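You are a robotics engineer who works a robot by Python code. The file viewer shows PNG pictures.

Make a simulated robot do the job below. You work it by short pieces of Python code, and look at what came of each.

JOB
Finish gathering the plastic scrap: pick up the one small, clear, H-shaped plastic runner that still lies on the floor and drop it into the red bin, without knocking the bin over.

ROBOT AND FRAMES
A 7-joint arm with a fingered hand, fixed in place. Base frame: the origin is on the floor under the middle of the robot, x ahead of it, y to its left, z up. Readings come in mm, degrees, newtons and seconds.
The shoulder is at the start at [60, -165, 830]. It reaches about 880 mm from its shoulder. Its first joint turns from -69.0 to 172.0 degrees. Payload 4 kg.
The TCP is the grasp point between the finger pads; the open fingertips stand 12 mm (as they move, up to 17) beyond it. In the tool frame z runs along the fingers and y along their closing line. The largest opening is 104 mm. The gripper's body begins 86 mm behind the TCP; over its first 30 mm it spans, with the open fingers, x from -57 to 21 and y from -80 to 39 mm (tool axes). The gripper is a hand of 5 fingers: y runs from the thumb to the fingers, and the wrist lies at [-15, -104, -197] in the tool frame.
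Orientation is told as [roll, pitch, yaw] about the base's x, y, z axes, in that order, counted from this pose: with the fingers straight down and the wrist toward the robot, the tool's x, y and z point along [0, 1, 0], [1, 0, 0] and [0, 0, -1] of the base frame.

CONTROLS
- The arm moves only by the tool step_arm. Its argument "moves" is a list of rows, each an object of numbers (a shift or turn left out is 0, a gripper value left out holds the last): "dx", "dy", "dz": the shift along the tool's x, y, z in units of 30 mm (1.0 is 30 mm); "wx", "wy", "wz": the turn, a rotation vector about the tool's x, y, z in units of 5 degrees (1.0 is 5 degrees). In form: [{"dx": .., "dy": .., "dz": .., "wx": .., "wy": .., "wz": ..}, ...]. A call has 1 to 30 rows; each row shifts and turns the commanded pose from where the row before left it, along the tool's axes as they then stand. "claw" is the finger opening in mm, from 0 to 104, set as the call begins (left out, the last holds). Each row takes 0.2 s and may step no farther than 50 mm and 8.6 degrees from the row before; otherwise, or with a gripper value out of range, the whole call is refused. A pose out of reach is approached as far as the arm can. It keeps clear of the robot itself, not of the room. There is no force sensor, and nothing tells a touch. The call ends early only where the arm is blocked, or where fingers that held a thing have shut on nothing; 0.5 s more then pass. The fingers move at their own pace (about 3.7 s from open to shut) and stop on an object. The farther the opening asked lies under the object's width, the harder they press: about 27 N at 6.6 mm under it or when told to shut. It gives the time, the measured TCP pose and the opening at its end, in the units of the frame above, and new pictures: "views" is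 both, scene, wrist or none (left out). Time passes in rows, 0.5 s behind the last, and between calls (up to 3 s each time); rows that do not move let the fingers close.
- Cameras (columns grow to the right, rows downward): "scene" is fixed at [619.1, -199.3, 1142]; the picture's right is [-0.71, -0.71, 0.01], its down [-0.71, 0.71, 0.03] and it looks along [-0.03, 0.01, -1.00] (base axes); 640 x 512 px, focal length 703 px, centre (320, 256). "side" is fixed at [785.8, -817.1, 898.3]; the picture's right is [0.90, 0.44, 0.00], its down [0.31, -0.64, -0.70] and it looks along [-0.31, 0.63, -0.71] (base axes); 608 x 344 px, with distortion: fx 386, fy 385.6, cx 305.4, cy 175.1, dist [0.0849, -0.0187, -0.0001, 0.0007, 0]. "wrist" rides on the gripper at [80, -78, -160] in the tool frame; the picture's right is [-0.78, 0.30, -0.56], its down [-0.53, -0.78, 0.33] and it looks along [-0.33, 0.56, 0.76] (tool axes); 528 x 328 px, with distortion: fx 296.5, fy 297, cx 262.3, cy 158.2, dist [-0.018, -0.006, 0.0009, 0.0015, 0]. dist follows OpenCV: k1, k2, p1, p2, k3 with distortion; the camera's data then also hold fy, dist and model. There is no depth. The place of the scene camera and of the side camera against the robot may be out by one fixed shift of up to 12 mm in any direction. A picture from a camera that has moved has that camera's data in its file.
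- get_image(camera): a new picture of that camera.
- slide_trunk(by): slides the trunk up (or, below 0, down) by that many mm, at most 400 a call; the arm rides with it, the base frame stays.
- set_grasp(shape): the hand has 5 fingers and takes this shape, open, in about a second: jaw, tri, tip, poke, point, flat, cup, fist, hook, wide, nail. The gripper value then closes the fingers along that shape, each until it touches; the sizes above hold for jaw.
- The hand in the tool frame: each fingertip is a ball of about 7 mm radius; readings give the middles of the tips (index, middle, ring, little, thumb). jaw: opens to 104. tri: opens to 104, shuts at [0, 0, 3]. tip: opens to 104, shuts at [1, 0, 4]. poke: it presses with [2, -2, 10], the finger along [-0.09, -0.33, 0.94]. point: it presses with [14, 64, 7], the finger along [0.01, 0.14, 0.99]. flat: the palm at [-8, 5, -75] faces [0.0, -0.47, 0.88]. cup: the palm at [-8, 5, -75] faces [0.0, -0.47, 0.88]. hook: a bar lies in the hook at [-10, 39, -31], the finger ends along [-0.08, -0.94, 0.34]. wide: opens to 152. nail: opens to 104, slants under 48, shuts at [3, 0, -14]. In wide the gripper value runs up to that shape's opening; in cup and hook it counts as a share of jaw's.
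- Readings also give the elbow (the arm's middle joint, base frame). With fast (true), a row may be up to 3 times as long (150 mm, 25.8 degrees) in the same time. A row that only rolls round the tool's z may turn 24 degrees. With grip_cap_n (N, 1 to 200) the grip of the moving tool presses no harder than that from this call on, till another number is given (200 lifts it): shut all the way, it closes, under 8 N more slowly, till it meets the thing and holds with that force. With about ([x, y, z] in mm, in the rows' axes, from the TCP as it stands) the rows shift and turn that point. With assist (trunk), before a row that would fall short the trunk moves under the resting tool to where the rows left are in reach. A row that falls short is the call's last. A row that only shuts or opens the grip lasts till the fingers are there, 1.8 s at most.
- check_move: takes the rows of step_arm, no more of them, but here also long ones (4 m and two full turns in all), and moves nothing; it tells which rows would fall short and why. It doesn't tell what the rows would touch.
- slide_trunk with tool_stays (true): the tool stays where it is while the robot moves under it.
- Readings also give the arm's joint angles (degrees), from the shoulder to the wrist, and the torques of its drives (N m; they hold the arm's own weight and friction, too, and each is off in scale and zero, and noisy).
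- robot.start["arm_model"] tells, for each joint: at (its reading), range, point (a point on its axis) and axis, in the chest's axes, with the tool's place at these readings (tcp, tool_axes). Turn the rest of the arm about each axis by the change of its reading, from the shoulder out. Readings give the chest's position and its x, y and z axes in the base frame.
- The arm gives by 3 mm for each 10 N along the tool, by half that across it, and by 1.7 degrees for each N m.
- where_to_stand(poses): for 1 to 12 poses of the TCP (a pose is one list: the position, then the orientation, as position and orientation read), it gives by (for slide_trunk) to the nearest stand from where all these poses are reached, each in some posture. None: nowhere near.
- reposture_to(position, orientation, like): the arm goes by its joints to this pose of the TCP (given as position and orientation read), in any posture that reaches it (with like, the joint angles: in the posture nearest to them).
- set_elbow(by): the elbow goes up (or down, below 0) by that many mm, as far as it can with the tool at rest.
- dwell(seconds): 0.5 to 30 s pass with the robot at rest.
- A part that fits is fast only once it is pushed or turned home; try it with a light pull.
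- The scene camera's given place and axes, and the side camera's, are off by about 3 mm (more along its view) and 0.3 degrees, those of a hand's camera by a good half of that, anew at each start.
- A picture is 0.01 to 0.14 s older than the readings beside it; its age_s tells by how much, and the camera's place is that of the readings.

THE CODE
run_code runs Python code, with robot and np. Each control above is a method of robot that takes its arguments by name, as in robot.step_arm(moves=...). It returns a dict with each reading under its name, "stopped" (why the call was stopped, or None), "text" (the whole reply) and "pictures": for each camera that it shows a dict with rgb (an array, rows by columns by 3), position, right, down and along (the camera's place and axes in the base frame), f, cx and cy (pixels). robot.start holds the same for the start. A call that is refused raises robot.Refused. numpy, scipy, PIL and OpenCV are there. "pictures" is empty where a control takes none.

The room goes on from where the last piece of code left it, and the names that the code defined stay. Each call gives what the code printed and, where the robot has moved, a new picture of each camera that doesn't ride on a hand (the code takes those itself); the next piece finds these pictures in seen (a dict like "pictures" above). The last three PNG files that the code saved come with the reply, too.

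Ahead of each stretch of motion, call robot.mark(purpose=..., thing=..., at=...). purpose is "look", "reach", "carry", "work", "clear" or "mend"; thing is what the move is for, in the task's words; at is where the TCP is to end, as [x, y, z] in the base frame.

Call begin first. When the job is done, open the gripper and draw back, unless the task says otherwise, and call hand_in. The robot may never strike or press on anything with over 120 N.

Request:
begin()

```text
The code runs in /workdir/runs/start0.
t: 0.0
position: [242.7, -340.5, 500.4]
orientation: [0.0, 0.1, 0.1]
gripper_width: 103.9
shape: jaw
fingertips: [[6.2, 58.4, 2.8], [-11.4, 59.0, 4.1], [-28.6, 58.1, 0.3], [-41.9, 57.0, -18.9], [-0.6, -59.5, 2.2]]
joint angles: [-66.1, 35.2, 47.4, 143.8, 51.4, -53.4, 7.7]
joint torques: [-2.77, 4.11, 3.98, 5.67, -0.03, 0.83, 0.08]
elbow: [-180.8, -374.3, 710.2]
trunk travel left (down, up): [-325.0, 585.0]
chest position: [-0.2, -1.6, 830.6]
chest axes: [[1.0, 0.0002, 0.0006], [-0.0002, 1.0, 0.0032], [-0.0006, -0.0032, 1.0]]
at 0 s; pictures: scene, side
```

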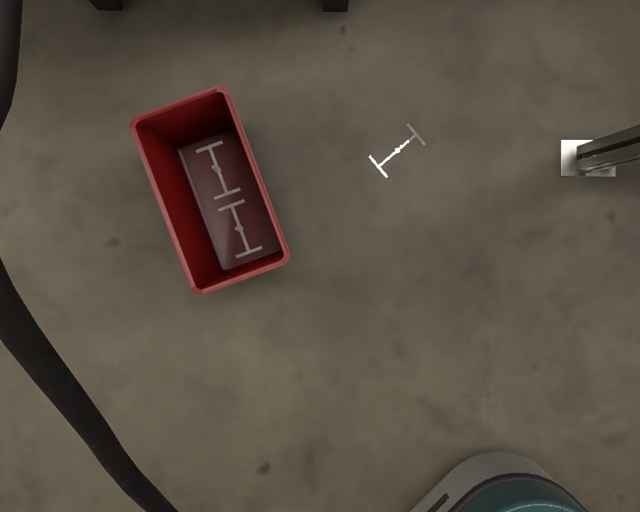

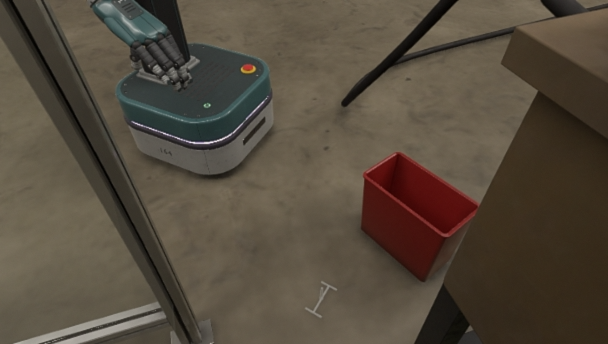

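```python
import cv2, json
from PIL import Image
s=robot.start
print({k:v for k,v in s.items() if k not in('pictures','text')})
P={}
for c in ['scene','side','wrist']:
    r=robot.get_image(camera=c)
    P[c]=r['pictures'][c]
    print(c,{k:v for k,v in P[c].items() if k!='rgb'})
def crop(p,x0,y0,x1,y1,k,name):
    im=p['rgb'][y0:y1,x0:x1]
    Image.fromarray(cv2.resize(im,None,fx=k,fy=k,interpolation=cv2.INTER_CUBIC)).save(name)
crop(P['scene'],355,110,440,190,10,'a.png')
crop(P['side'],290,270,350,330,14,'b.png')
crop(P['wrist'],0,0,528,328,2,'c.png')
```

```text
{'stopped': None, 't': 0.0, 'position': [242.7, -340.5, 500.4], 'orientation': [0.0, 0.1, 0.1], 'gripper_width': 103.9, 'shape': 'jaw', 'fingertips': [[6.2, 58.4, 2.8], [-11.4, 59.0, 4.1], [-28.6, 58.1, 0.3], [-41.9, 57.0, -18.9], [-0.6, -59.5, 2.2]], 'joint angles': [-66.1, 35.2, 47.4, 143.8, 51.4, -53.4, 7.7], 'joint torques': [-2.77, 4.11, 3.98, 5.67, -0.03, 0.83, 0.08], 'elbow': [-180.8, -374.3, 710.2], 'trunk travel left (down, up)': [-325.0, 585.0], 'chest position': [-0.2, -1.6, 830.6], 'chest axes': [[1.0, 0.0002, 0.0006], [-0.0002, 1.0, 0.0032], [-0.0006, -0.0032, 1.0]], 'arm_model': {'at': [-66.13, 35.17, 47.36, 143.76, 51.35, -53.39, 7.73], 'range': [[-66.0, 170.0], [-23.0, 147.0], [-147.0, 147.0], [2.0, 144.0], [-164.0, 164.0], [-115.0, 115.0], [-172.0, 172.0]], 'point': [[60.5, -92.3, 0.2], [60.5, -162.3, 0.4], [-15.8, -221.2, -33.1], [-180.5, -370.6, -120.2], [-76.9, -376.0, -131.2], [139.4, -352.2, -131.0], [172.5, -352.5, -174.9]], 'axis': [[0.0, -1.0, 0.0032], [-0.4042, 0.0029, 0.9147], [-0.7477, -0.5771, -0.3285], [0.0596, -0.551, 0.8323], [0.994, 0.1092, 0.0011], [0.1087, -0.9903, 0.087], [0.6013, -0.0042, -0.799]], 'slides': [False, False, False, False, False, False, False], 'tcp': [243.7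, -338.3, -328.4], 'tool_axes': [[-0.0012, 1.0, -0.0062], [1.0, 0.0012, -0.0007], [-0.0007, -0.0062, -1.0]]}}
scene {'position': array([ 619.1, -199.3, 1142. ]), 'right': array([-0.7069, -0.7072,  0.0123]), 'down': array([-0.7067,  0.7069,  0.0275]), 'along': array([-0.0281,  0.0108, -0.9995]), 'f': 703.4, 'cx': 320.0, 'cy': 256.0, 'age_s': 0.08}
side {'position': array([ 785.8, -817.1,  898.3]), 'right': array([0.8975, 0.4411, 0.    ]), 'down': array([ 0.3149, -0.6406, -0.7003]), 'along': array([-0.3089,  0.6285, -0.7138]), 'f': 386.0, 'cx': 305.4, 'cy': 175.1, 'fy': 385.6, 'dist': array([ 0.0849, -0.0187, -0.0001,  0.0007,  0.    ]), 'model': 'radial', 'age_s': 0.079}
wrist {'position': array([ 165.8, -262.1,  661.2]), 'right': array([ 0.2976, -0.7762,  0.5559]), 'down': array([-0.7763, -0.5357, -0.3324]), 'along': array([ 0.5558, -0.3327, -0.7619]), 'f': 296.5, 'cx': 262.3, 'cy': 158.2, 'fy': 297.0, 'dist': array([-0.018 , -0.006 ,  0.0009,  0.0015,  0.    ]), 'model': 'radial', 'age_s': 0.03}
at 0 s; pictures: a.png, b.png, c.png
```

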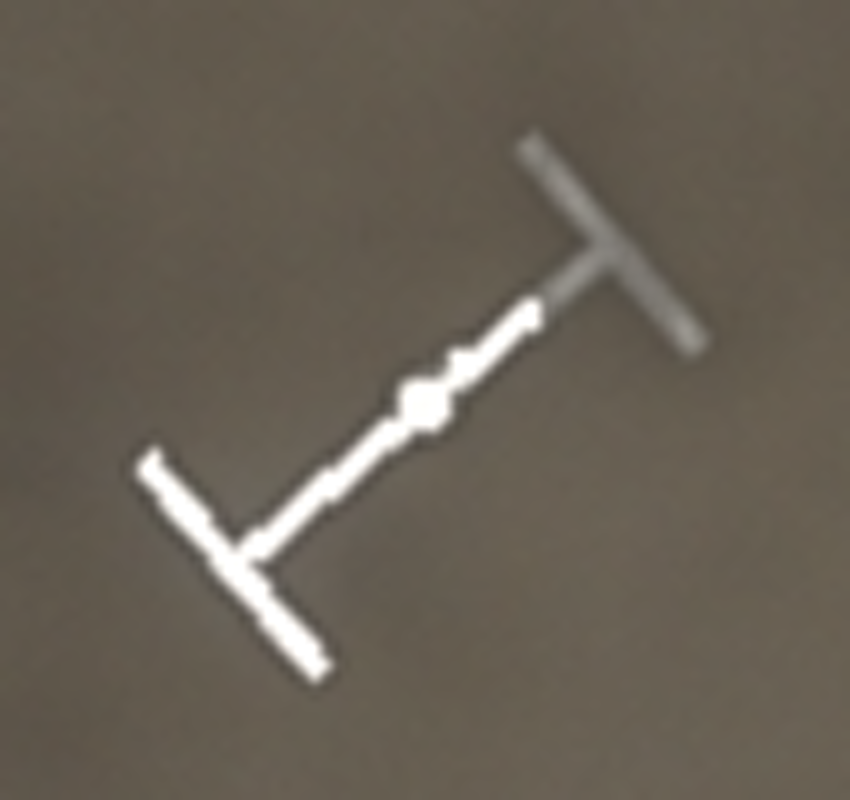

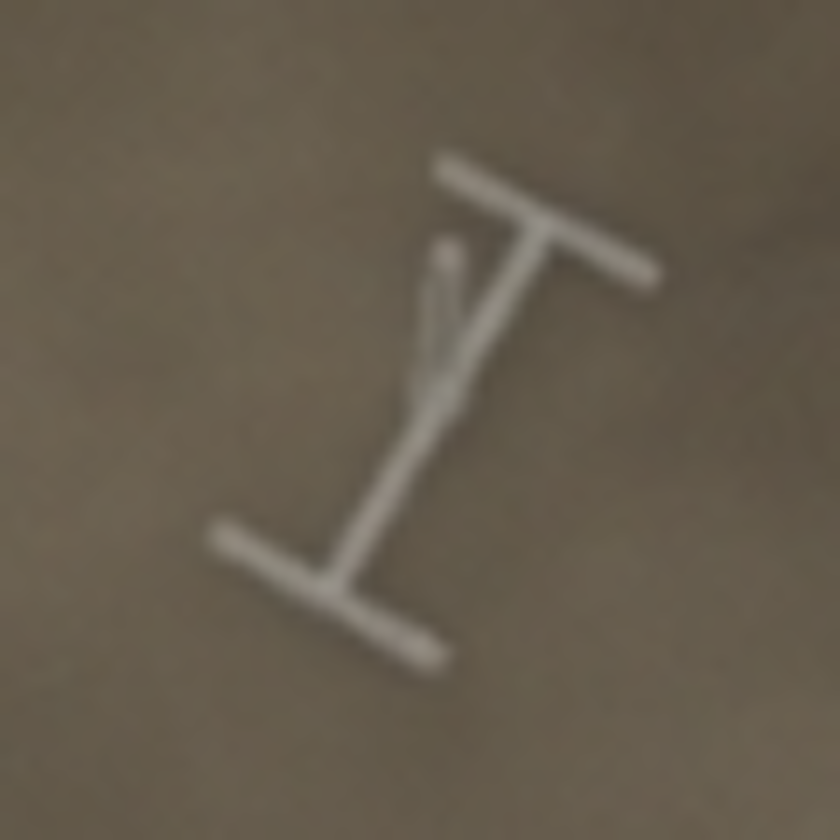

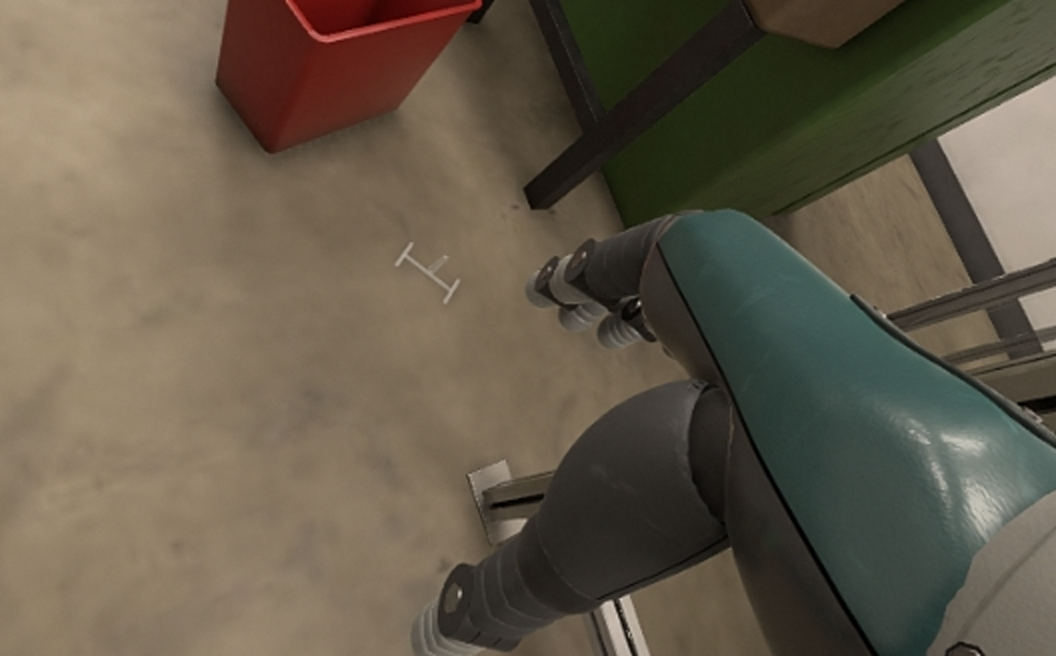

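```python
def ray(p,u,v):
    K=np.array([[p['f'],0,p['cx']],[0,p.get('fy',p['f']),p['cy']],[0,0,1.]])
    d=np.array(p.get('dist',np.zeros(5)),float)
    x,y=cv2.undistortPoints(np.array([[[u,v]]],float),K,d)[0,0]
    r=x*np.array(p['right'])+y*np.array(p['down'])+np.array(p['along'])
    return np.array(p['position'],float),r/np.linalg.norm(r)
def onz(p,u,v,z):
    o,r=ray(p,u,v); return o+r*(z-o[2])/r[2]
def tri(*obs):
    A=np.zeros((3,3));b=np.zeros(3);R=[]
    for p,u,v in obs:
        o,r=ray(p,u,v);M=np.eye(3)-np.outer(r,r);A+=M;b+=M@o;R.append((o,M))
    X=np.linalg.solve(A,b);return X.round(1),[round(float(np.linalg.norm(M@(X-o))),1) for o,M in R]
def proj(p,X):
    d=np.array(X,float)-p['position'];c=np.array([d@p['right'],d@p['down'],d@p['along']])
    K=np.array([[p['f'],0,p['cx']],[0,p.get('fy',p['f']),p['cy']],[0,0,1.]])
    return cv2.projectPoints(c[None],np.zeros(3),np.zeros(3),K,np.array(p.get('dist',np.zeros(5)),float))[0][0,0]
def uc(x,y,x0,y0,k): return (x0+(x+.5)/k-.5,y0+(y+.5)/k-.5)
sc={'jA':(237,565),'jB':(612,248),'mid':(424,405),'top':(463,365),'A1':(147,462),'A2':(322,672),'B1':(526,142),'B2':(698,350)}
sd={'jA':(545,222),'jB':(330,596),'mid':(440,405),'top':(447,252),'A1':(655,278),'A2':(440,165),'B1':(442,660),'B2':(215,532)}
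for k in sc:
    a=uc(*sc[k],355,110,10);b=uc(*sd[k],290,270,14)
    print(k,tri((P['scene'],*a),(P['side'],*b)),onz(P['scene'],*a,2).round(1),onz(P['side'],*b,2).round(1))
crop(P['wrist'],185,110,245,160,14,'c.png')
crop(P['scene'],115,70,305,305,4,'a.png')
crop(P['side'],345,135,495,295,6,'b.png')
```

```text
jA (array([ 623.4, -355.7,    7.4]), [0.1, 0.1]) [ 623.3 -356.5    2. ] [ 622.5 -352.9    2. ]
jB (array([ 617.4, -434.5,    5.9]), [0.7, 0.7]) [ 616.7 -435.5    2. ] [ 617.3 -432.6    2. ]
mid (array([ 620.5, -395.2,    6.6]), [0.3, 0.3]) [ 620.3 -396.1    2. ] [ 620. -393.    2.]
top (array([ 620.3, -394.8,   59.1]), [0.0, 0.0]) [ 620.4 -405.1    2. ] [ 609.1 -366.1    2. ]
A1 (array([ 645.3, -357.1,    7.7]), [0.1, 0.1]) [ 645.4 -357.9    2. ] [ 644.5 -354.1    2. ]
A2 (array([ 601.6, -353.4,    6.4]), [0.2, 0.2]) [ 601.4 -354.1    2. ] [ 600.9 -351.1    2. ]
B1 (array([ 639.2, -436.4,    6.8]), [0.7, 0.7]) [ 638.6 -437.6    2. ] [ 639.1 -434.2    2. ]
B2 (array([ 595.4, -432.9,    6. ]), [0.1, 0.1]) [ 595.2 -433.8    2. ] [ 594.7 -431.2    2. ]
at 0 s; pictures: c.png, a.png, b.png
```

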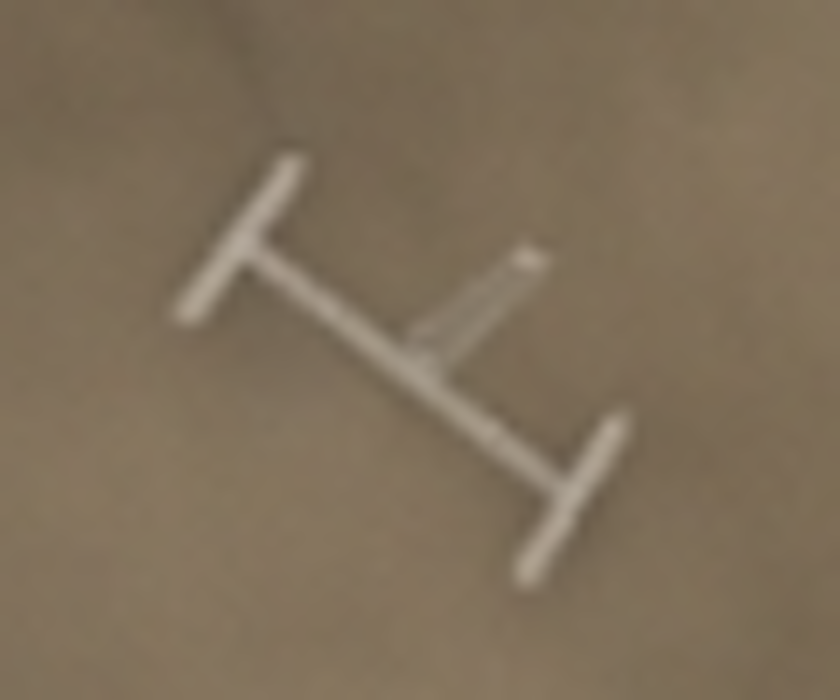

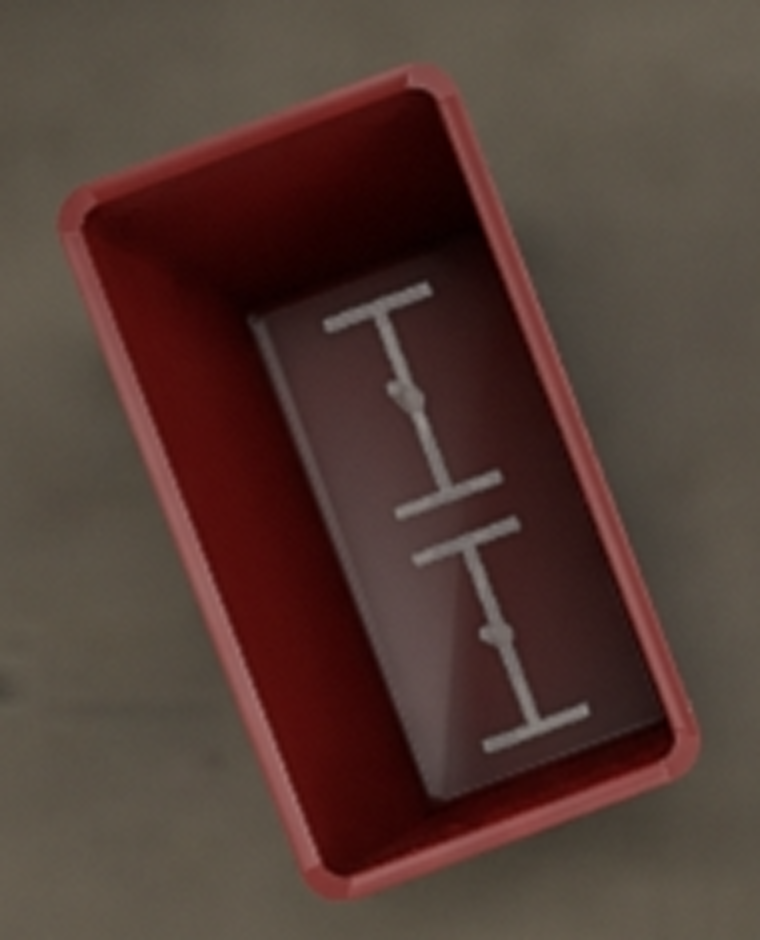

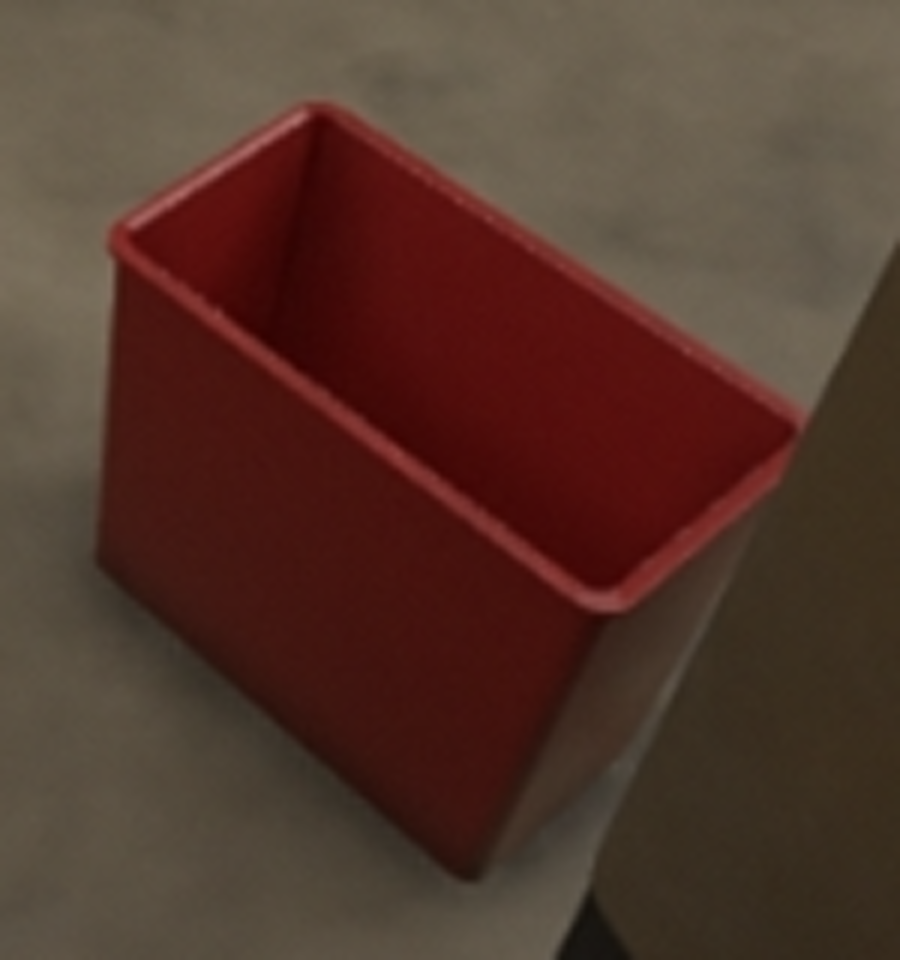

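```python
wr={'jA':(243,241),'jB':(574,497),'mid':(410,370),'top':(530,259),'A1':(296,160),'A2':(186,318),'B1':(622,415),'B2':(525,583)}
for k in sc:
    a=uc(*sc[k],355,110,10);b=uc(*sd[k],290,270,14);c=uc(*wr[k],185,110,14)
    print(k,tri((P['scene'],*a),(P['side'],*b),(P['wrist'],*c)),onz(P['wrist'],*c,3 if k!='top' else 56).round(1))
rim_s=[(688,765),(325,885),(72,210),(437,77)];rim_d=[(118,240),(317,105),(810,425),(603,603)]
rim=[]
for a,b in zip(rim_s,rim_d):
    X=tri((P['scene'],*uc(*a,115,70,4)),(P['side'],*uc(*b,345,135,6)));print(X);rim.append(X[0])
rim=np.array(rim);print(rim.mean(0))
print('post',onz(P['scene'],588,158,0),'legs',onz(P['scene'],336,8,0),onz(P['scene'],108,8,0),'base',onz(P['scene'],480,455,100))
print('table corner',tri((P['side'],502,63),(P['wrist'],416,23)))
for yaw in [-45,-30,-15,-4,10,25]:
  for pitch in [0,-20]:
    print(yaw,pitch,robot.where_to_stand(poses=[[620,-395,35,0,pitch,yaw],[620,-395,150,0,pitch,yaw],[730,-150,330,0,pitch,yaw]]))
```

```text
jA (array([ 622.1, -354.6,    0.9]), [2.4, 2.1, 2.0]) [ 618.2 -354.1    3. ]
jB (array([ 6.161e+02, -4.342e+02,  3.000e-01]), [1.8, 2.3, 1.9]) [ 612.  -433.5    3. ]
mid (array([ 6.192e+02, -3.944e+02,  4.000e-01]), [2.2, 2.1, 1.9]) [ 615.2 -393.6    3. ]
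top (array([ 619. , -394. ,   52.7]), [2.4, 2.1, 2.1]) [ 614.  -392.9   56. ]
A1 (array([ 644.2, -355.9,    1.4]), [2.4, 1.9, 1.9]) [ 640.7 -355.1    3. ]
A2 (array([ 600.3, -352.5,    0.7]), [2.0, 1.9, 1.8]) [ 596.6 -352.     3. ]
B1 (array([ 638.1, -435.9,    1.1]), [2.0, 2.1, 1.7]) [ 634.6 -435.     3. ]
B2 (array([ 5.938e+02, -4.327e+02, -1.000e-01]), [2.0, 2.3, 2.3]) [ 589.3 -432.3    3. ]
(array([ 620.4, -153.6,  219. ]), [0.8, 0.8])
(array([673.1, -43.4, 224.6]), [2.5, 2.5])
(array([ 885.6, -140.8,  228.1]), [0.7, 0.7])
(array([ 834.5, -254.2,  225.8]), [0.5, 0.5])
[ 753.4   -148.     224.375]
post [ 3.91563661e+02 -6.07702072e+02  2.27373675e-13] legs [ 851.1228778  -487.39370893    0.        ] [1108.54787904 -227.81182385    0.        ] base [ 209.40079985 -146.6945398   100.        ]
table corner (array([ 753.4, -462.5,  599.2]), [119.9, 119.9])
-45 0 {'stopped': None, 'text': 'by: -300.0', 'by': -300.0, 'pictures': {}}
-45 -20 {'stopped': None, 'text': 'by: -300.0', 'by': -300.0, 'pictures': {}}
-30 0 {'stopped': None, 'text': 'by: -300.0', 'by': -300.0, 'pictures': {}}
-30 -20 {'stopped': None, 'text': 'by: -300.0', 'by': -300.0, 'pictures': {}}
-15 0 {'stopped': None, 'text': 'by: -300.0', 'by': -300.0, 'pictures': {}}
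-15 -20 {'stopped': None, 'text': 'by: -300.0', 'by': -300.0, 'pictures': {}}
-4 0 {'stopped': None, 'text': 'by: -300.0', 'by': -300.0, 'pictures': {}}
-4 -20 {'stopped': None, 'text': 'by: -300.0', 'by': -300.0, 'pictures': {}}
10 0 {'stopped': None, 'text': 'by: -300.0', 'by': -300.0, 'pictures': {}}
10 -20 {'stopped': None, 'text': 'by: -300.0', 'by': -300.0, 'pictures': {}}
25 0 {'stopped': None, 'text': 'by: -300.0', 'by': -300.0, 'pictures': {}}
25 -20 {'stopped': None, 'text': 'by: -300.0', 'by': -300.0, 'pictures': {}}
at 0 s; pictures: scene, side
```

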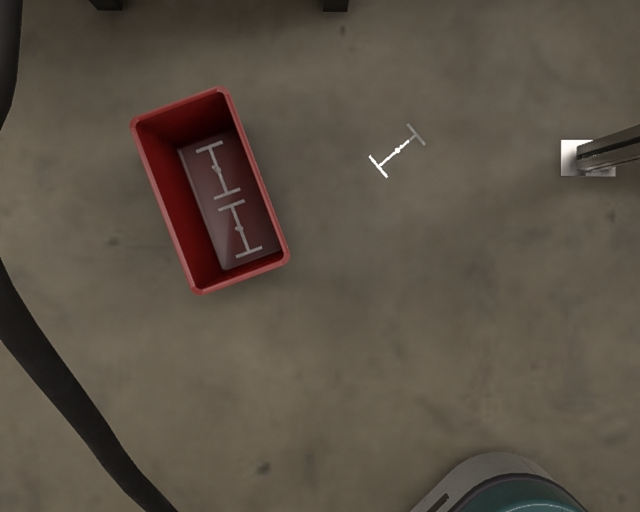

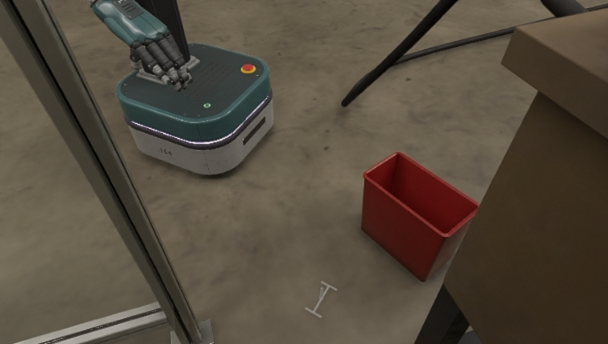

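```python
from scipy.spatial.transform import Rotation as Ro, Slerp
R0=np.array([[0,1,0],[1,0,0],[0,0,-1.]]).T
def Rof(o): return Ro.from_euler('xyz',o,degrees=True).as_matrix()@R0
def rows_from(p0,Ra,poses):
    rows=[];p=np.array(p0,float);R=Ra
    for q,Rq in poses:
        d=R.T@(np.array(q)-p)/30;w=Ro.from_matrix(R.T@Rq).as_rotvec(degrees=True)/5
        rows.append(dict(zip(['dx','dy','dz','wx','wy','wz'],map(float,np.r_[d,w]))));p=np.array(q,float);R=Rq
    return rows
from math import comb
def path(st,ctrl,o1,n,turn=(0,1)):
    C=np.array([st['position']]+list(ctrl),float);m=len(C)-1
    t=np.linspace(0,1,400);B=sum(comb(m,i)*(t**i*(1-t)**(m-i))[:,None]*C[i] for i in range(m+1))
    L=np.r_[0,np.cumsum(np.linalg.norm(np.diff(B,axis=0),axis=1))]
    Ra=Rof(st['orientation']);sl=Slerp([0,1],Ro.from_matrix([Ra,Rof(o1)]))
    poses=[]
    for i in range(1,n+1):
        s_=.5-.5*np.cos(np.pi*i/n)
        q=np.array([np.interp(s_*L[-1],L,B[:,j]) for j in range(3)])
        poses.append((q,sl(float(np.clip((s_-turn[0])/(turn[1]-turn[0]),0,1))).as_matrix()))
    return rows_from(st['position'],Ra,poses),poses
def show(r): print({k:v for k,v in r.items() if k not in('pictures','text','chest axes')})
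robot.mark(purpose='reach',thing='clear H-shaped plastic runner',at=[615,-394,44])
st=robot.set_grasp(shape='tip');show(st)
st=robot.slide_trunk(by=-300);show(st)
rows,poses=path(st,[[560,-388,200],[615,-394,170],[615,-394,95]],[0,0,-4],16)
ck=robot.check_move(moves=rows);print(ck['text'])
```

```text
{'stopped': None, 't': 0.9, 'position': [243.0, -340.4, 500.4], 'orientation': [0.1, 0.0, 0.1], 'gripper_width': 102.9, 'shape': 'tip', 'fingertips': [[1.0, 58.1, 2.8], [-8.6, -4.6, -41.6], [-24.7, -7.9, -49.9], [-36.2, -9.1, -55.4], [-0.6, -59.5, 2.2]], 'joint angles': [-66.1, 35.2, 47.3, 143.7, 51.4, -53.4, 7.7], 'joint torques': [-2.73, 3.68, 3.95, 5.75, -0.05, 0.72, 0.1], 'elbow': [-180.8, -374.3, 710.2], 'trunk travel left (down, up)': [-325.0, 585.0], 'chest position': [-0.2, -1.5, 830.6]}
{'stopped': None, 't': 5.1, 'position': [243.6, -340.3, 200.7], 'orientation': [0.1, 0.0, 0.1], 'gripper_width': 103.8, 'shape': 'tip', 'fingertips': [[0.4, 58.2, 2.1], [-8.8, -4.7, -46.8], [-24.6, -6.1, -54.5], [-36.7, -7.6, -61.0], [0.5, -60.3, 2.8]], 'joint angles': [-66.2, 35.2, 47.3, 143.6, 51.5, -53.2, 7.6], 'joint torques': [-2.4, 3.56, 3.96, 5.23, -0.13, 0.89, 0.04], 'elbow': [-181.2, -372.0, 410.9], 'trunk travel left (down, up)': [-25.0, 885.0], 'chest position': [-0.2, -2.7, 531.6]}
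every row is in reach
fingertips at the last pose, as now bent (base frame): [[672.0, -399.0, 93.0], [610.0, -404.0, 142.0], [606.0, -419.0, 150.0], [604.0, -430.0, 156.0], [555.0, -391.0, 93.0]]
at 5 s; pictures: scene, side
```

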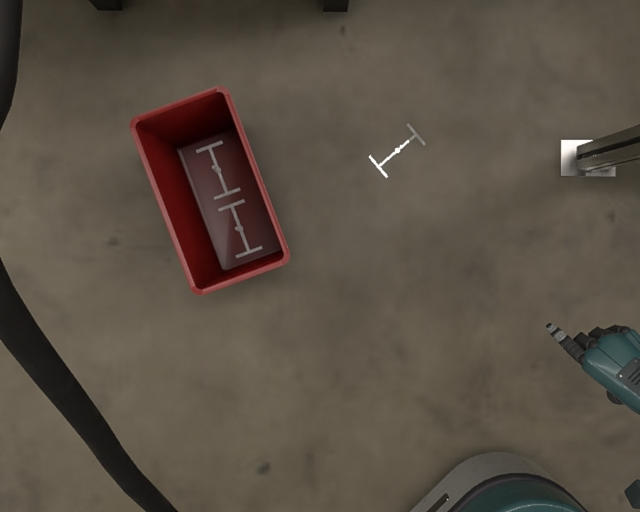

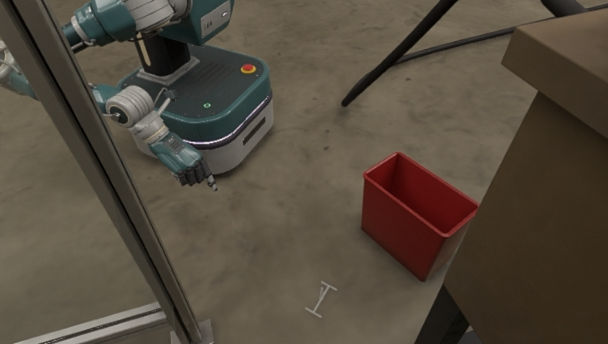

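```python
W1=robot.get_image(camera='wrist')['pictures']['wrist']
print(max(np.linalg.norm([r['dx'],r['dy'],r['dz']])*30 for r in rows))
st=robot.step_arm(moves=rows,claw=36,views='wrist');show(st)
W2=robot.get_image(camera='wrist')['pictures']['wrist']
crop(W1,0,0,528,328,2,'a.png');crop(W2,0,0,528,328,2,'b.png')
print(proj(W1,[615,-393.5,3]),proj(W2,[615,-393.5,3]),proj(W2,[615,-393.5,55]))
```

```text
41.40831898655431
{'stopped': None, 't': 9.4, 'position': [615.1, -395.1, 92.9], 'orientation': [-0.3, 0.0, -4.1], 'gripper_width': 33.7, 'shape': 'tip', 'fingertips': [[0.3, 24.7, 4.5], [-8.8, -4.7, -46.8], [-24.6, -6.1, -54.5], [-37.5, -7.2, -61.6], [0.0, -26.3, 4.1]], 'joint angles': [25.0, 39.5, -13.8, 71.1, 39.2, -54.8, 2.8], 'joint torques': [9.07, 9.14, 4.68, 7.83, -0.04, 0.7, 0.09], 'elbow': [188.8, -378.8, 295.9], "joints allow a turn about the tool's z of": [120.0, -60.0], 'trunk travel left (down, up)': [-25.0, 885.0], 'chest position': [1.3, -2.6, 528.0]}
[280.89993007  75.9726041 ] [200.64913887 232.34363832] [228.48324703 222.82559638]
at 9 s; pictures: scene, side, a.png, b.png
```

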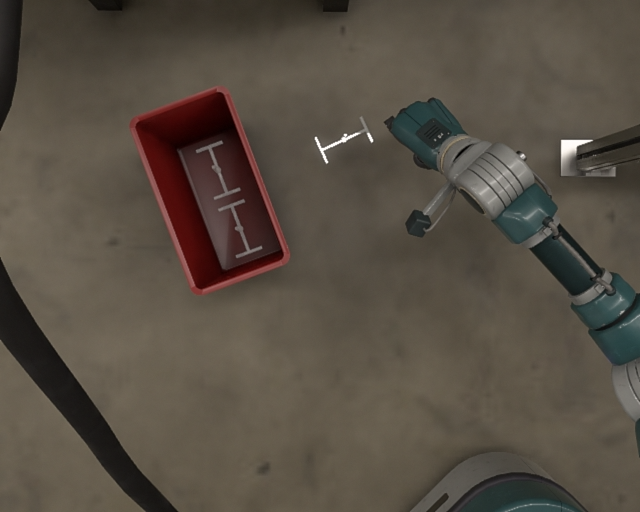

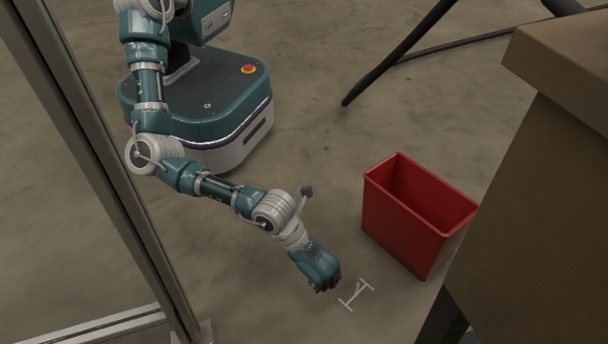

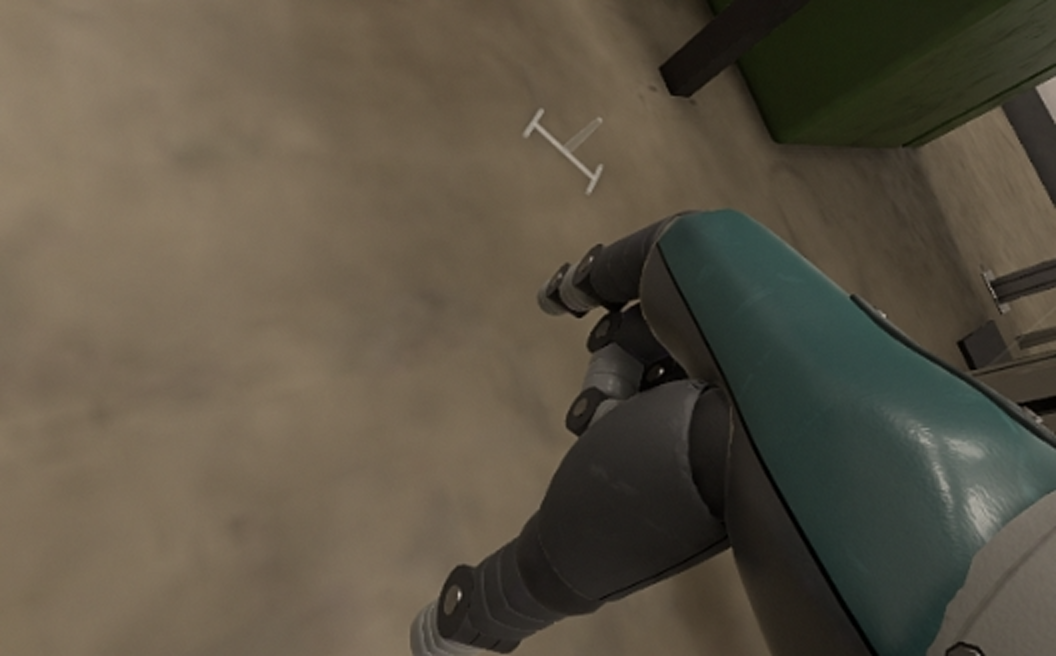

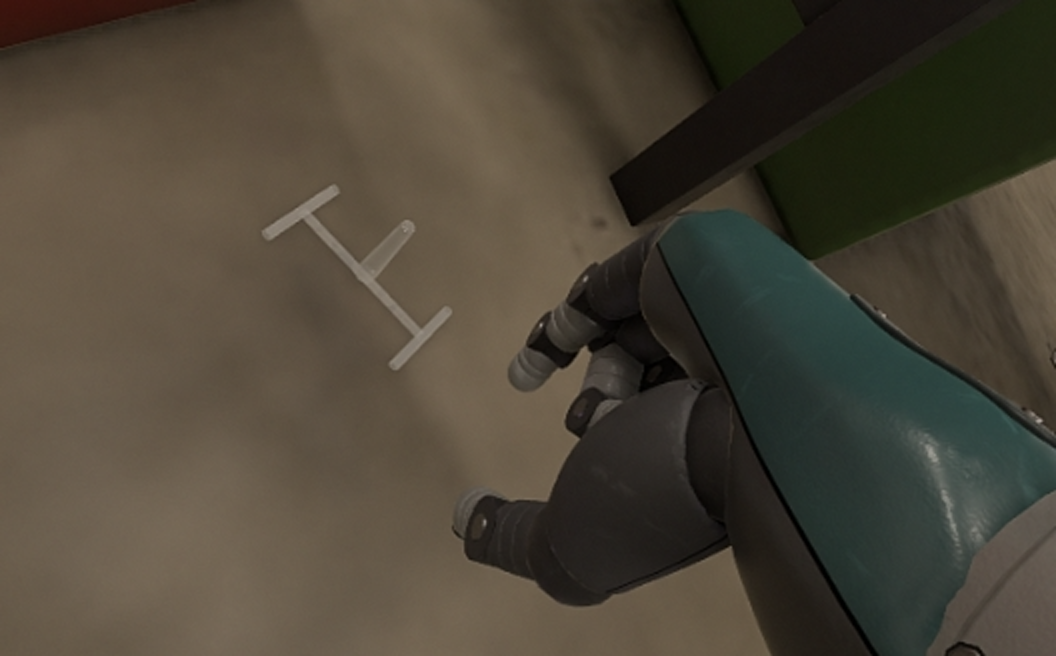

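```python
Q={c:robot.get_image(camera=c)['pictures'][c] for c in ['scene','side','wrist']}
def cen(p,box,th):
    x0,y0,x1,y1=box;g=p['rgb'][y0:y1,x0:x1,2].astype(float);m=g>np.median(g)+th
    yy,xx=np.nonzero(m);return xx.mean()+x0,yy.mean()+y0,m.sum()
print(cen(seen['scene'],(305,108,380,170),40),cen(Q['scene'],(305,108,380,170),40))
print(cen(W2,(125,88,232,190),30),cen(Q['wrist'],(125,88,232,190),30))
crop(Q['scene'],305,105,385,175,10,'a.png')
crop(Q['side'],325,265,385,325,14,'b.png')
crop(Q['wrist'],120,80,240,195,8,'c.png')
```

```text
(np.float64(341.11813186813185), np.float64(140.69505494505495), np.int64(364)) (np.float64(340.93646408839777), np.float64(140.76795580110496), np.int64(362))
(np.float64(180.8281938325991), np.float64(134.21145374449338), np.int64(908)) (np.float64(180.81705948372615), np.float64(134.30864197530863), np.int64(891))
at 9 s; pictures: a.png, b.png, c.png
```

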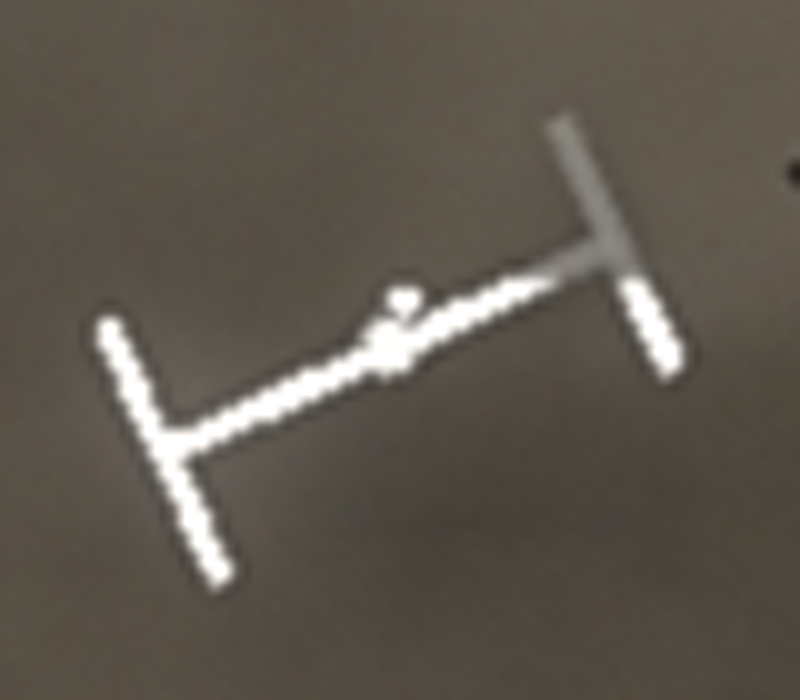

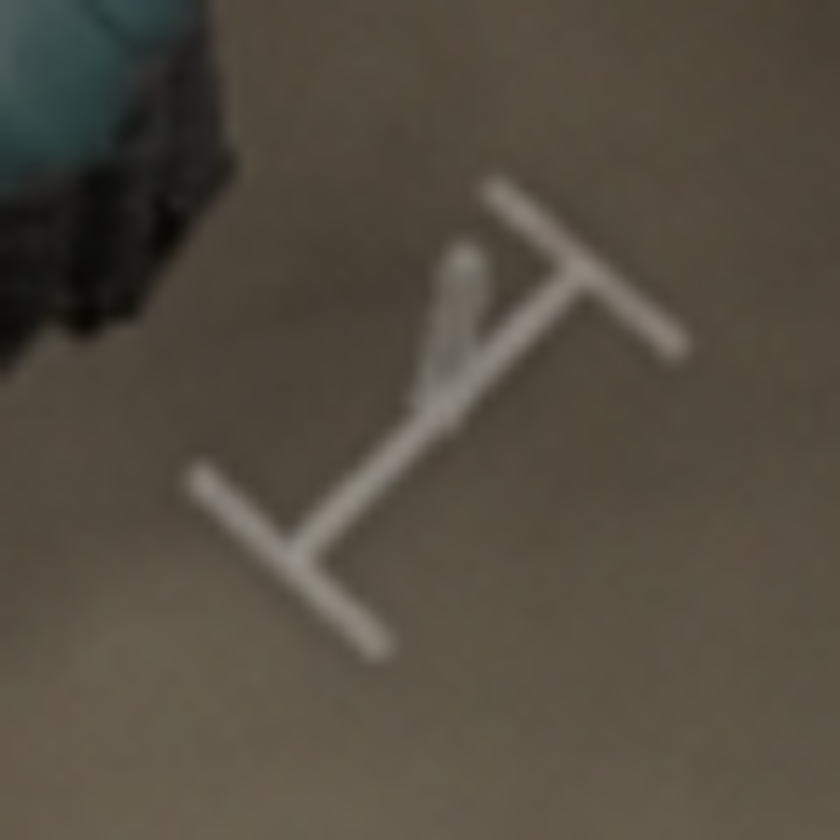

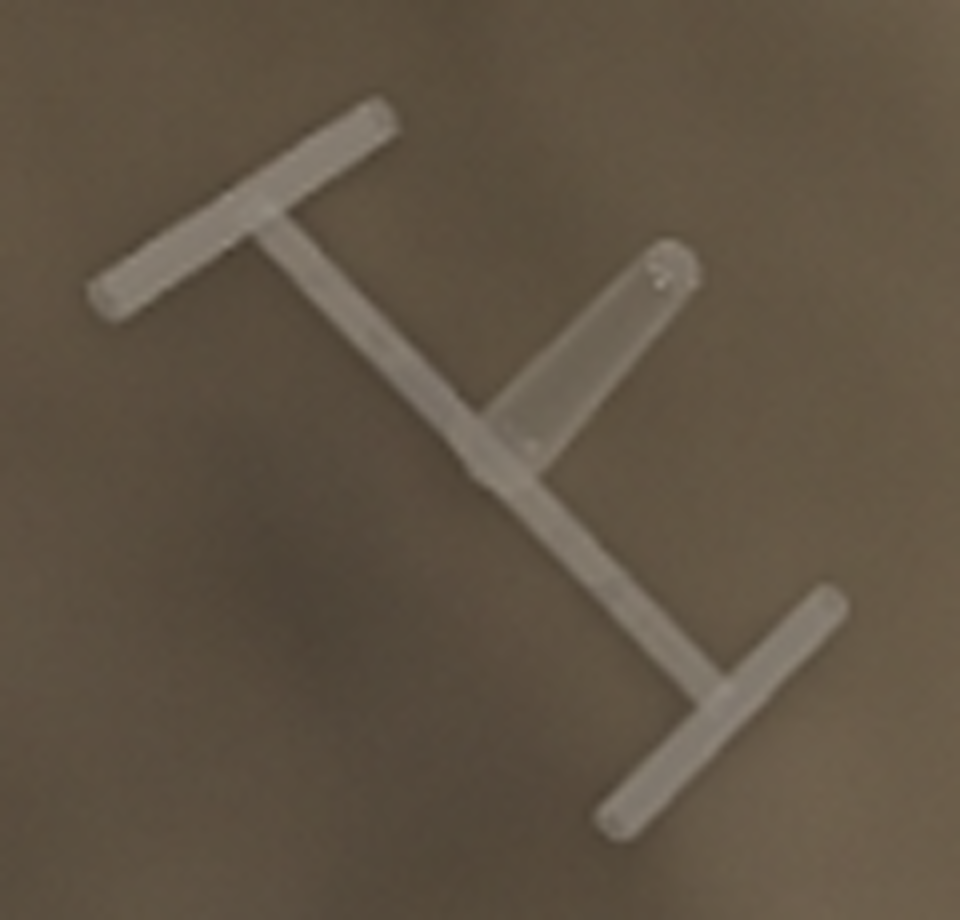

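```python
sc2={'jA':(164,453),'jB':(614,243),'mid':(389,347),'top':(403,300)}
sd2={'jA':(585,268),'jB':(290,562),'mid':(438,412),'top':(465,260)}
wr2={'jA':(252,208),'jB':(728,708),'mid':(503,464),'top':(670,268)}
for k in sc2:
    a=uc(*sc2[k],305,105,10);b=uc(*sd2[k],325,265,14);c=uc(*wr2[k],120,80,8)
    print(k,tri((Q['scene'],*a),(Q['side'],*b)),tri((Q['scene'],*a),(Q['side'],*b),(Q['wrist'],*c)),onz(Q['wrist'],*c,2.5 if k!='top' else 55).round(1))
print('old', onz(W1,*uc(566,152,0,0,2),2.5), tri((W1,*uc(600,120,0,0,2)),(P['wrist'],*uc(530,259,185,110,14))))
R=Rof(st['orientation']);p=np.array(st['position'])
im=cv2.resize(Q['wrist']['rgb'][150:300,200:320],None,fx=6,fy=6,interpolation=cv2.INTER_CUBIC)
for i in (0,4):
    X=p+R@np.array(st['fingertips'][i]);u=proj(Q['wrist'],X);d=np.linalg.norm(X-Q['wrist']['position'])
    cv2.circle(im,(int((u[0]-200+.5)*6),int((u[1]-150+.5)*6)),int(7/d*297*6),(0,255,0),1)
Image.fromarray(im).save('a.png')
crop(Q['scene'],200,80,520,320,3,'b.png')
def segd(X,a,b):
    t=np.clip((X-a)@(b-a)/((b-a)@(b-a)),0,1);return np.linalg.norm(X-a-t*(b-a))
for yaw in [-4,10,20,30]:
    cam=np.array([686,-345,44])+Rof([0,0,yaw])@np.array([80,-78,-160])
    print(yaw,cam.round(),segd(cam[:2],rim[0,:2]-[5,0],rim[3,:2]-[5,0]))
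    rows,poses=path(st,[[686,-345,95],[686,-345,44]],[0,0,yaw],8)
    print(robot.check_move(moves=rows)['text'])
```

```text
jA (array([ 706.8, -308.8,    7.1]), [0.0, 0.0]) (array([ 706.1, -306.7,    1. ]), [2.9, 1.2, 2.4]) [ 703.1 -305.2    2.5]
jB (array([ 679.7, -383.8,    7.1]), [0.2, 0.2]) (array([ 6.788e+02, -3.823e+02,  6.000e-01]), [2.8, 1.6, 2.2]) [ 675.7 -380.4    2.5]
mid (array([ 693.1, -346.5,    7.1]), [0.2, 0.2]) (array([ 692.4, -344.9,    1.5]), [2.5, 1.3, 2.0]) [ 689.8 -343.6    2.5]
top (array([ 693.1, -346.3,   59.6]), [0.3, 0.3]) (array([ 692.4, -344.3,   53. ]), [3.1, 1.4, 2.3]) [ 688.8 -342.3   55. ]
old [ 619.70142291 -396.97569924    2.5       ] (array([ 610.5, -392.5,   60.5]), [0.6, 0.6])
-4 [ 614. -260.  204.] 96.769397339206
every row is in reach
fingertips at the last pose, as now bent (base frame): [[710.0, -347.0, 42.0], [681.0, -354.0, 93.0], [677.0, -369.0, 101.0], [675.0, -381.0, 108.0], [659.0, -343.0, 43.0]]
10 [ 595. -280.  204.] 122.73407311125034
every row is in reach
fingertips at the last pose, as now bent (base frame): [[710.0, -340.0, 42.0], [683.0, -354.0, 93.0], [683.0, -371.0, 101.0], [684.0, -383.0, 108.0], [660.0, -349.0, 43.0]]
20 [ 585. -297.  204.] 142.1186616456567
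every row is in reach
fingertips at the last pose, as now bent (base frame): [[709.0, -336.0, 42.0], [685.0, -355.0, 93.0], [688.0, -371.0, 101.0], [691.0, -382.0, 108.0], [661.0, -354.0, 43.0]]
30 [ 578. -315.  204.] 161.5362899023334
every row is in reach
fingertips at the last pose, as now bent (base frame): [[707.0, -332.0, 42.0], [686.0, -355.0, 93.0], [692.0, -370.0, 101.0], [697.0, -381.0, 108.0], [663.0, -358.0, 43.0]]
at 9 s; pictures: scene, side, a.png, b.png
```

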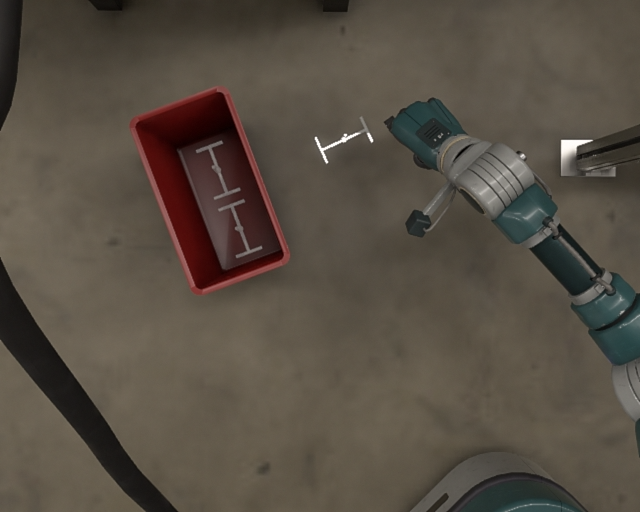

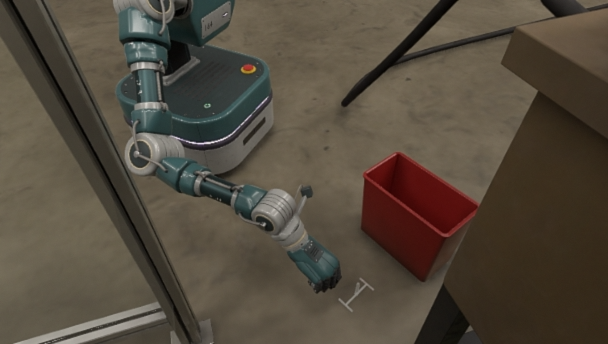

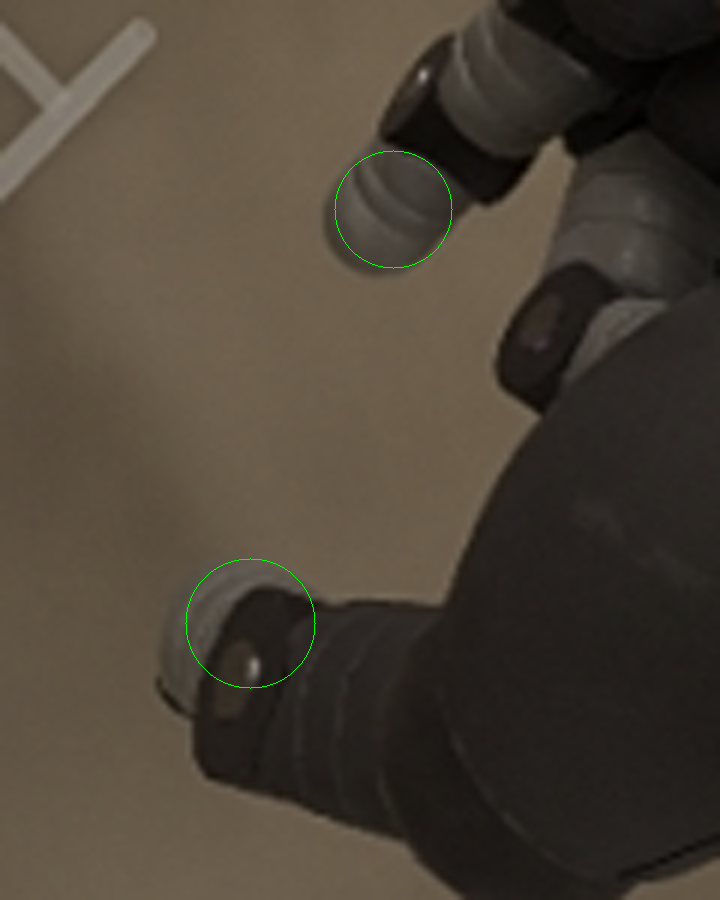

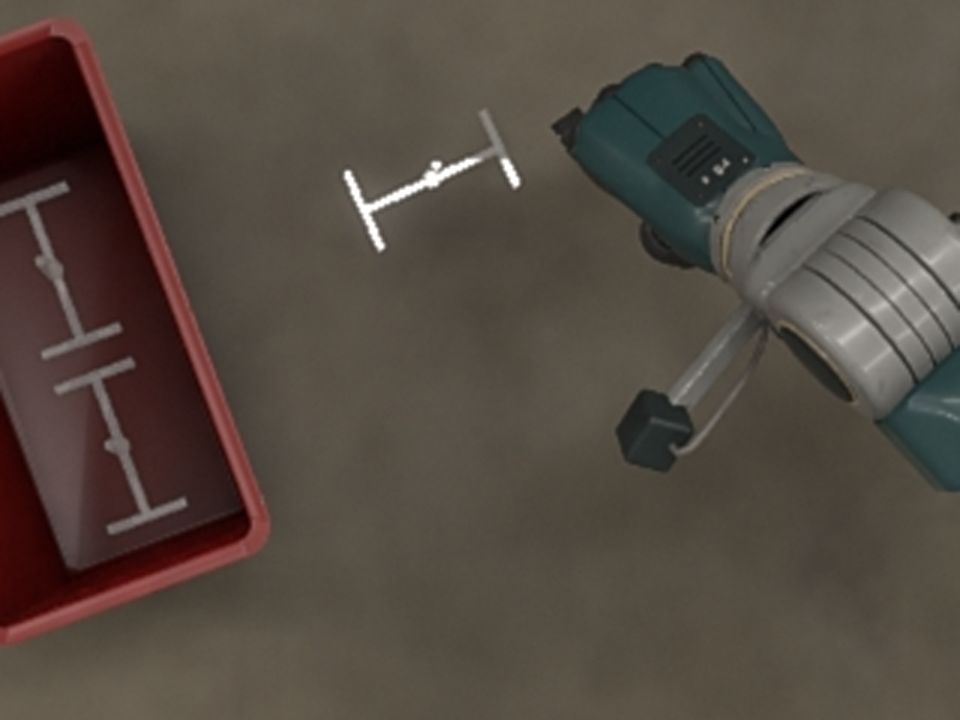

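```python
G=[690.5,-344.5,42]
robot.mark(purpose='reach',thing='clear H-shaped plastic runner',at=G)
rows,poses=path(st,[[680,-351,95],[690.5,-344.5,100],[690.5,-344.5,80],G],[0,0,-4],10)
print([q.round(1).tolist() for q,_ in poses])
st=robot.step_arm(moves=rows,claw=28,views='wrist');show(st)
W3=robot.get_image(camera='wrist')['pictures']['wrist']
def overlay(W,st,name,box=(150,130,330,328),k=5):
    R=Rof(st['orientation']);p=np.array(st['position']);x0,y0,x1,y1=box
    im=cv2.resize(W['rgb'][y0:y1,x0:x1],None,fx=k,fy=k,interpolation=cv2.INTER_CUBIC)
    T=[p+R@np.array(st['fingertips'][i]) for i in (0,4)]
    for X,rad in [(T[0],7),(T[1],7),((T[0]+T[1])/2,.5)]:
        u=proj(W,X);d=np.linalg.norm(X-W['position'])
        cv2.circle(im,(int((u[0]-x0+.5)*k),int((u[1]-y0+.5)*k)),int(rad/d*297*k),(0,255,0),1)
    Image.fromarray(im).save(name)
overlay(W3,st,'a.png')
```

```text
[[617.8, -393.3, 93.0], [625.6, -388.0, 93.3], [637.8, -379.7, 93.8], [653.1, -369.4, 94.4], [670.1, -357.9, 94.1], [685.7, -347.6, 86.9], [690.0, -344.8, 69.4], [690.5, -344.5, 54.7], [690.5, -344.5, 45.3], [690.5, -344.5, 42.0]]
{'stopped': None, 't': 11.7, 'position': [689.2, -344.5, 43.3], 'orientation': [0.3, 0.0, -4.1], 'gripper_width': 25.3, 'shape': 'tip', 'fingertips': [[-0.5, 20.6, 4.2], [-8.8, -4.7, -46.8], [-24.6, -7.1, -56.1], [-36.0, -7.9, -61.7], [-0.2, -20.7, 3.5]], 'joint angles': [39.9, 26.2, -19.6, 44.8, 34.3, -44.6, -2.4], 'joint torques': [11.5, 5.74, 2.54, 8.89, 0.15, 0.82, 0.11], 'elbow': [271.8, -306.9, 305.1], "joints allow a turn about the tool's z of": [70.0, -30.0], 'trunk travel left (down, up)': [-25.0, 885.0], 'chest position': [1.6, -2.3, 528.0]}
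at 12 s; pictures: scene, side, a.png
```

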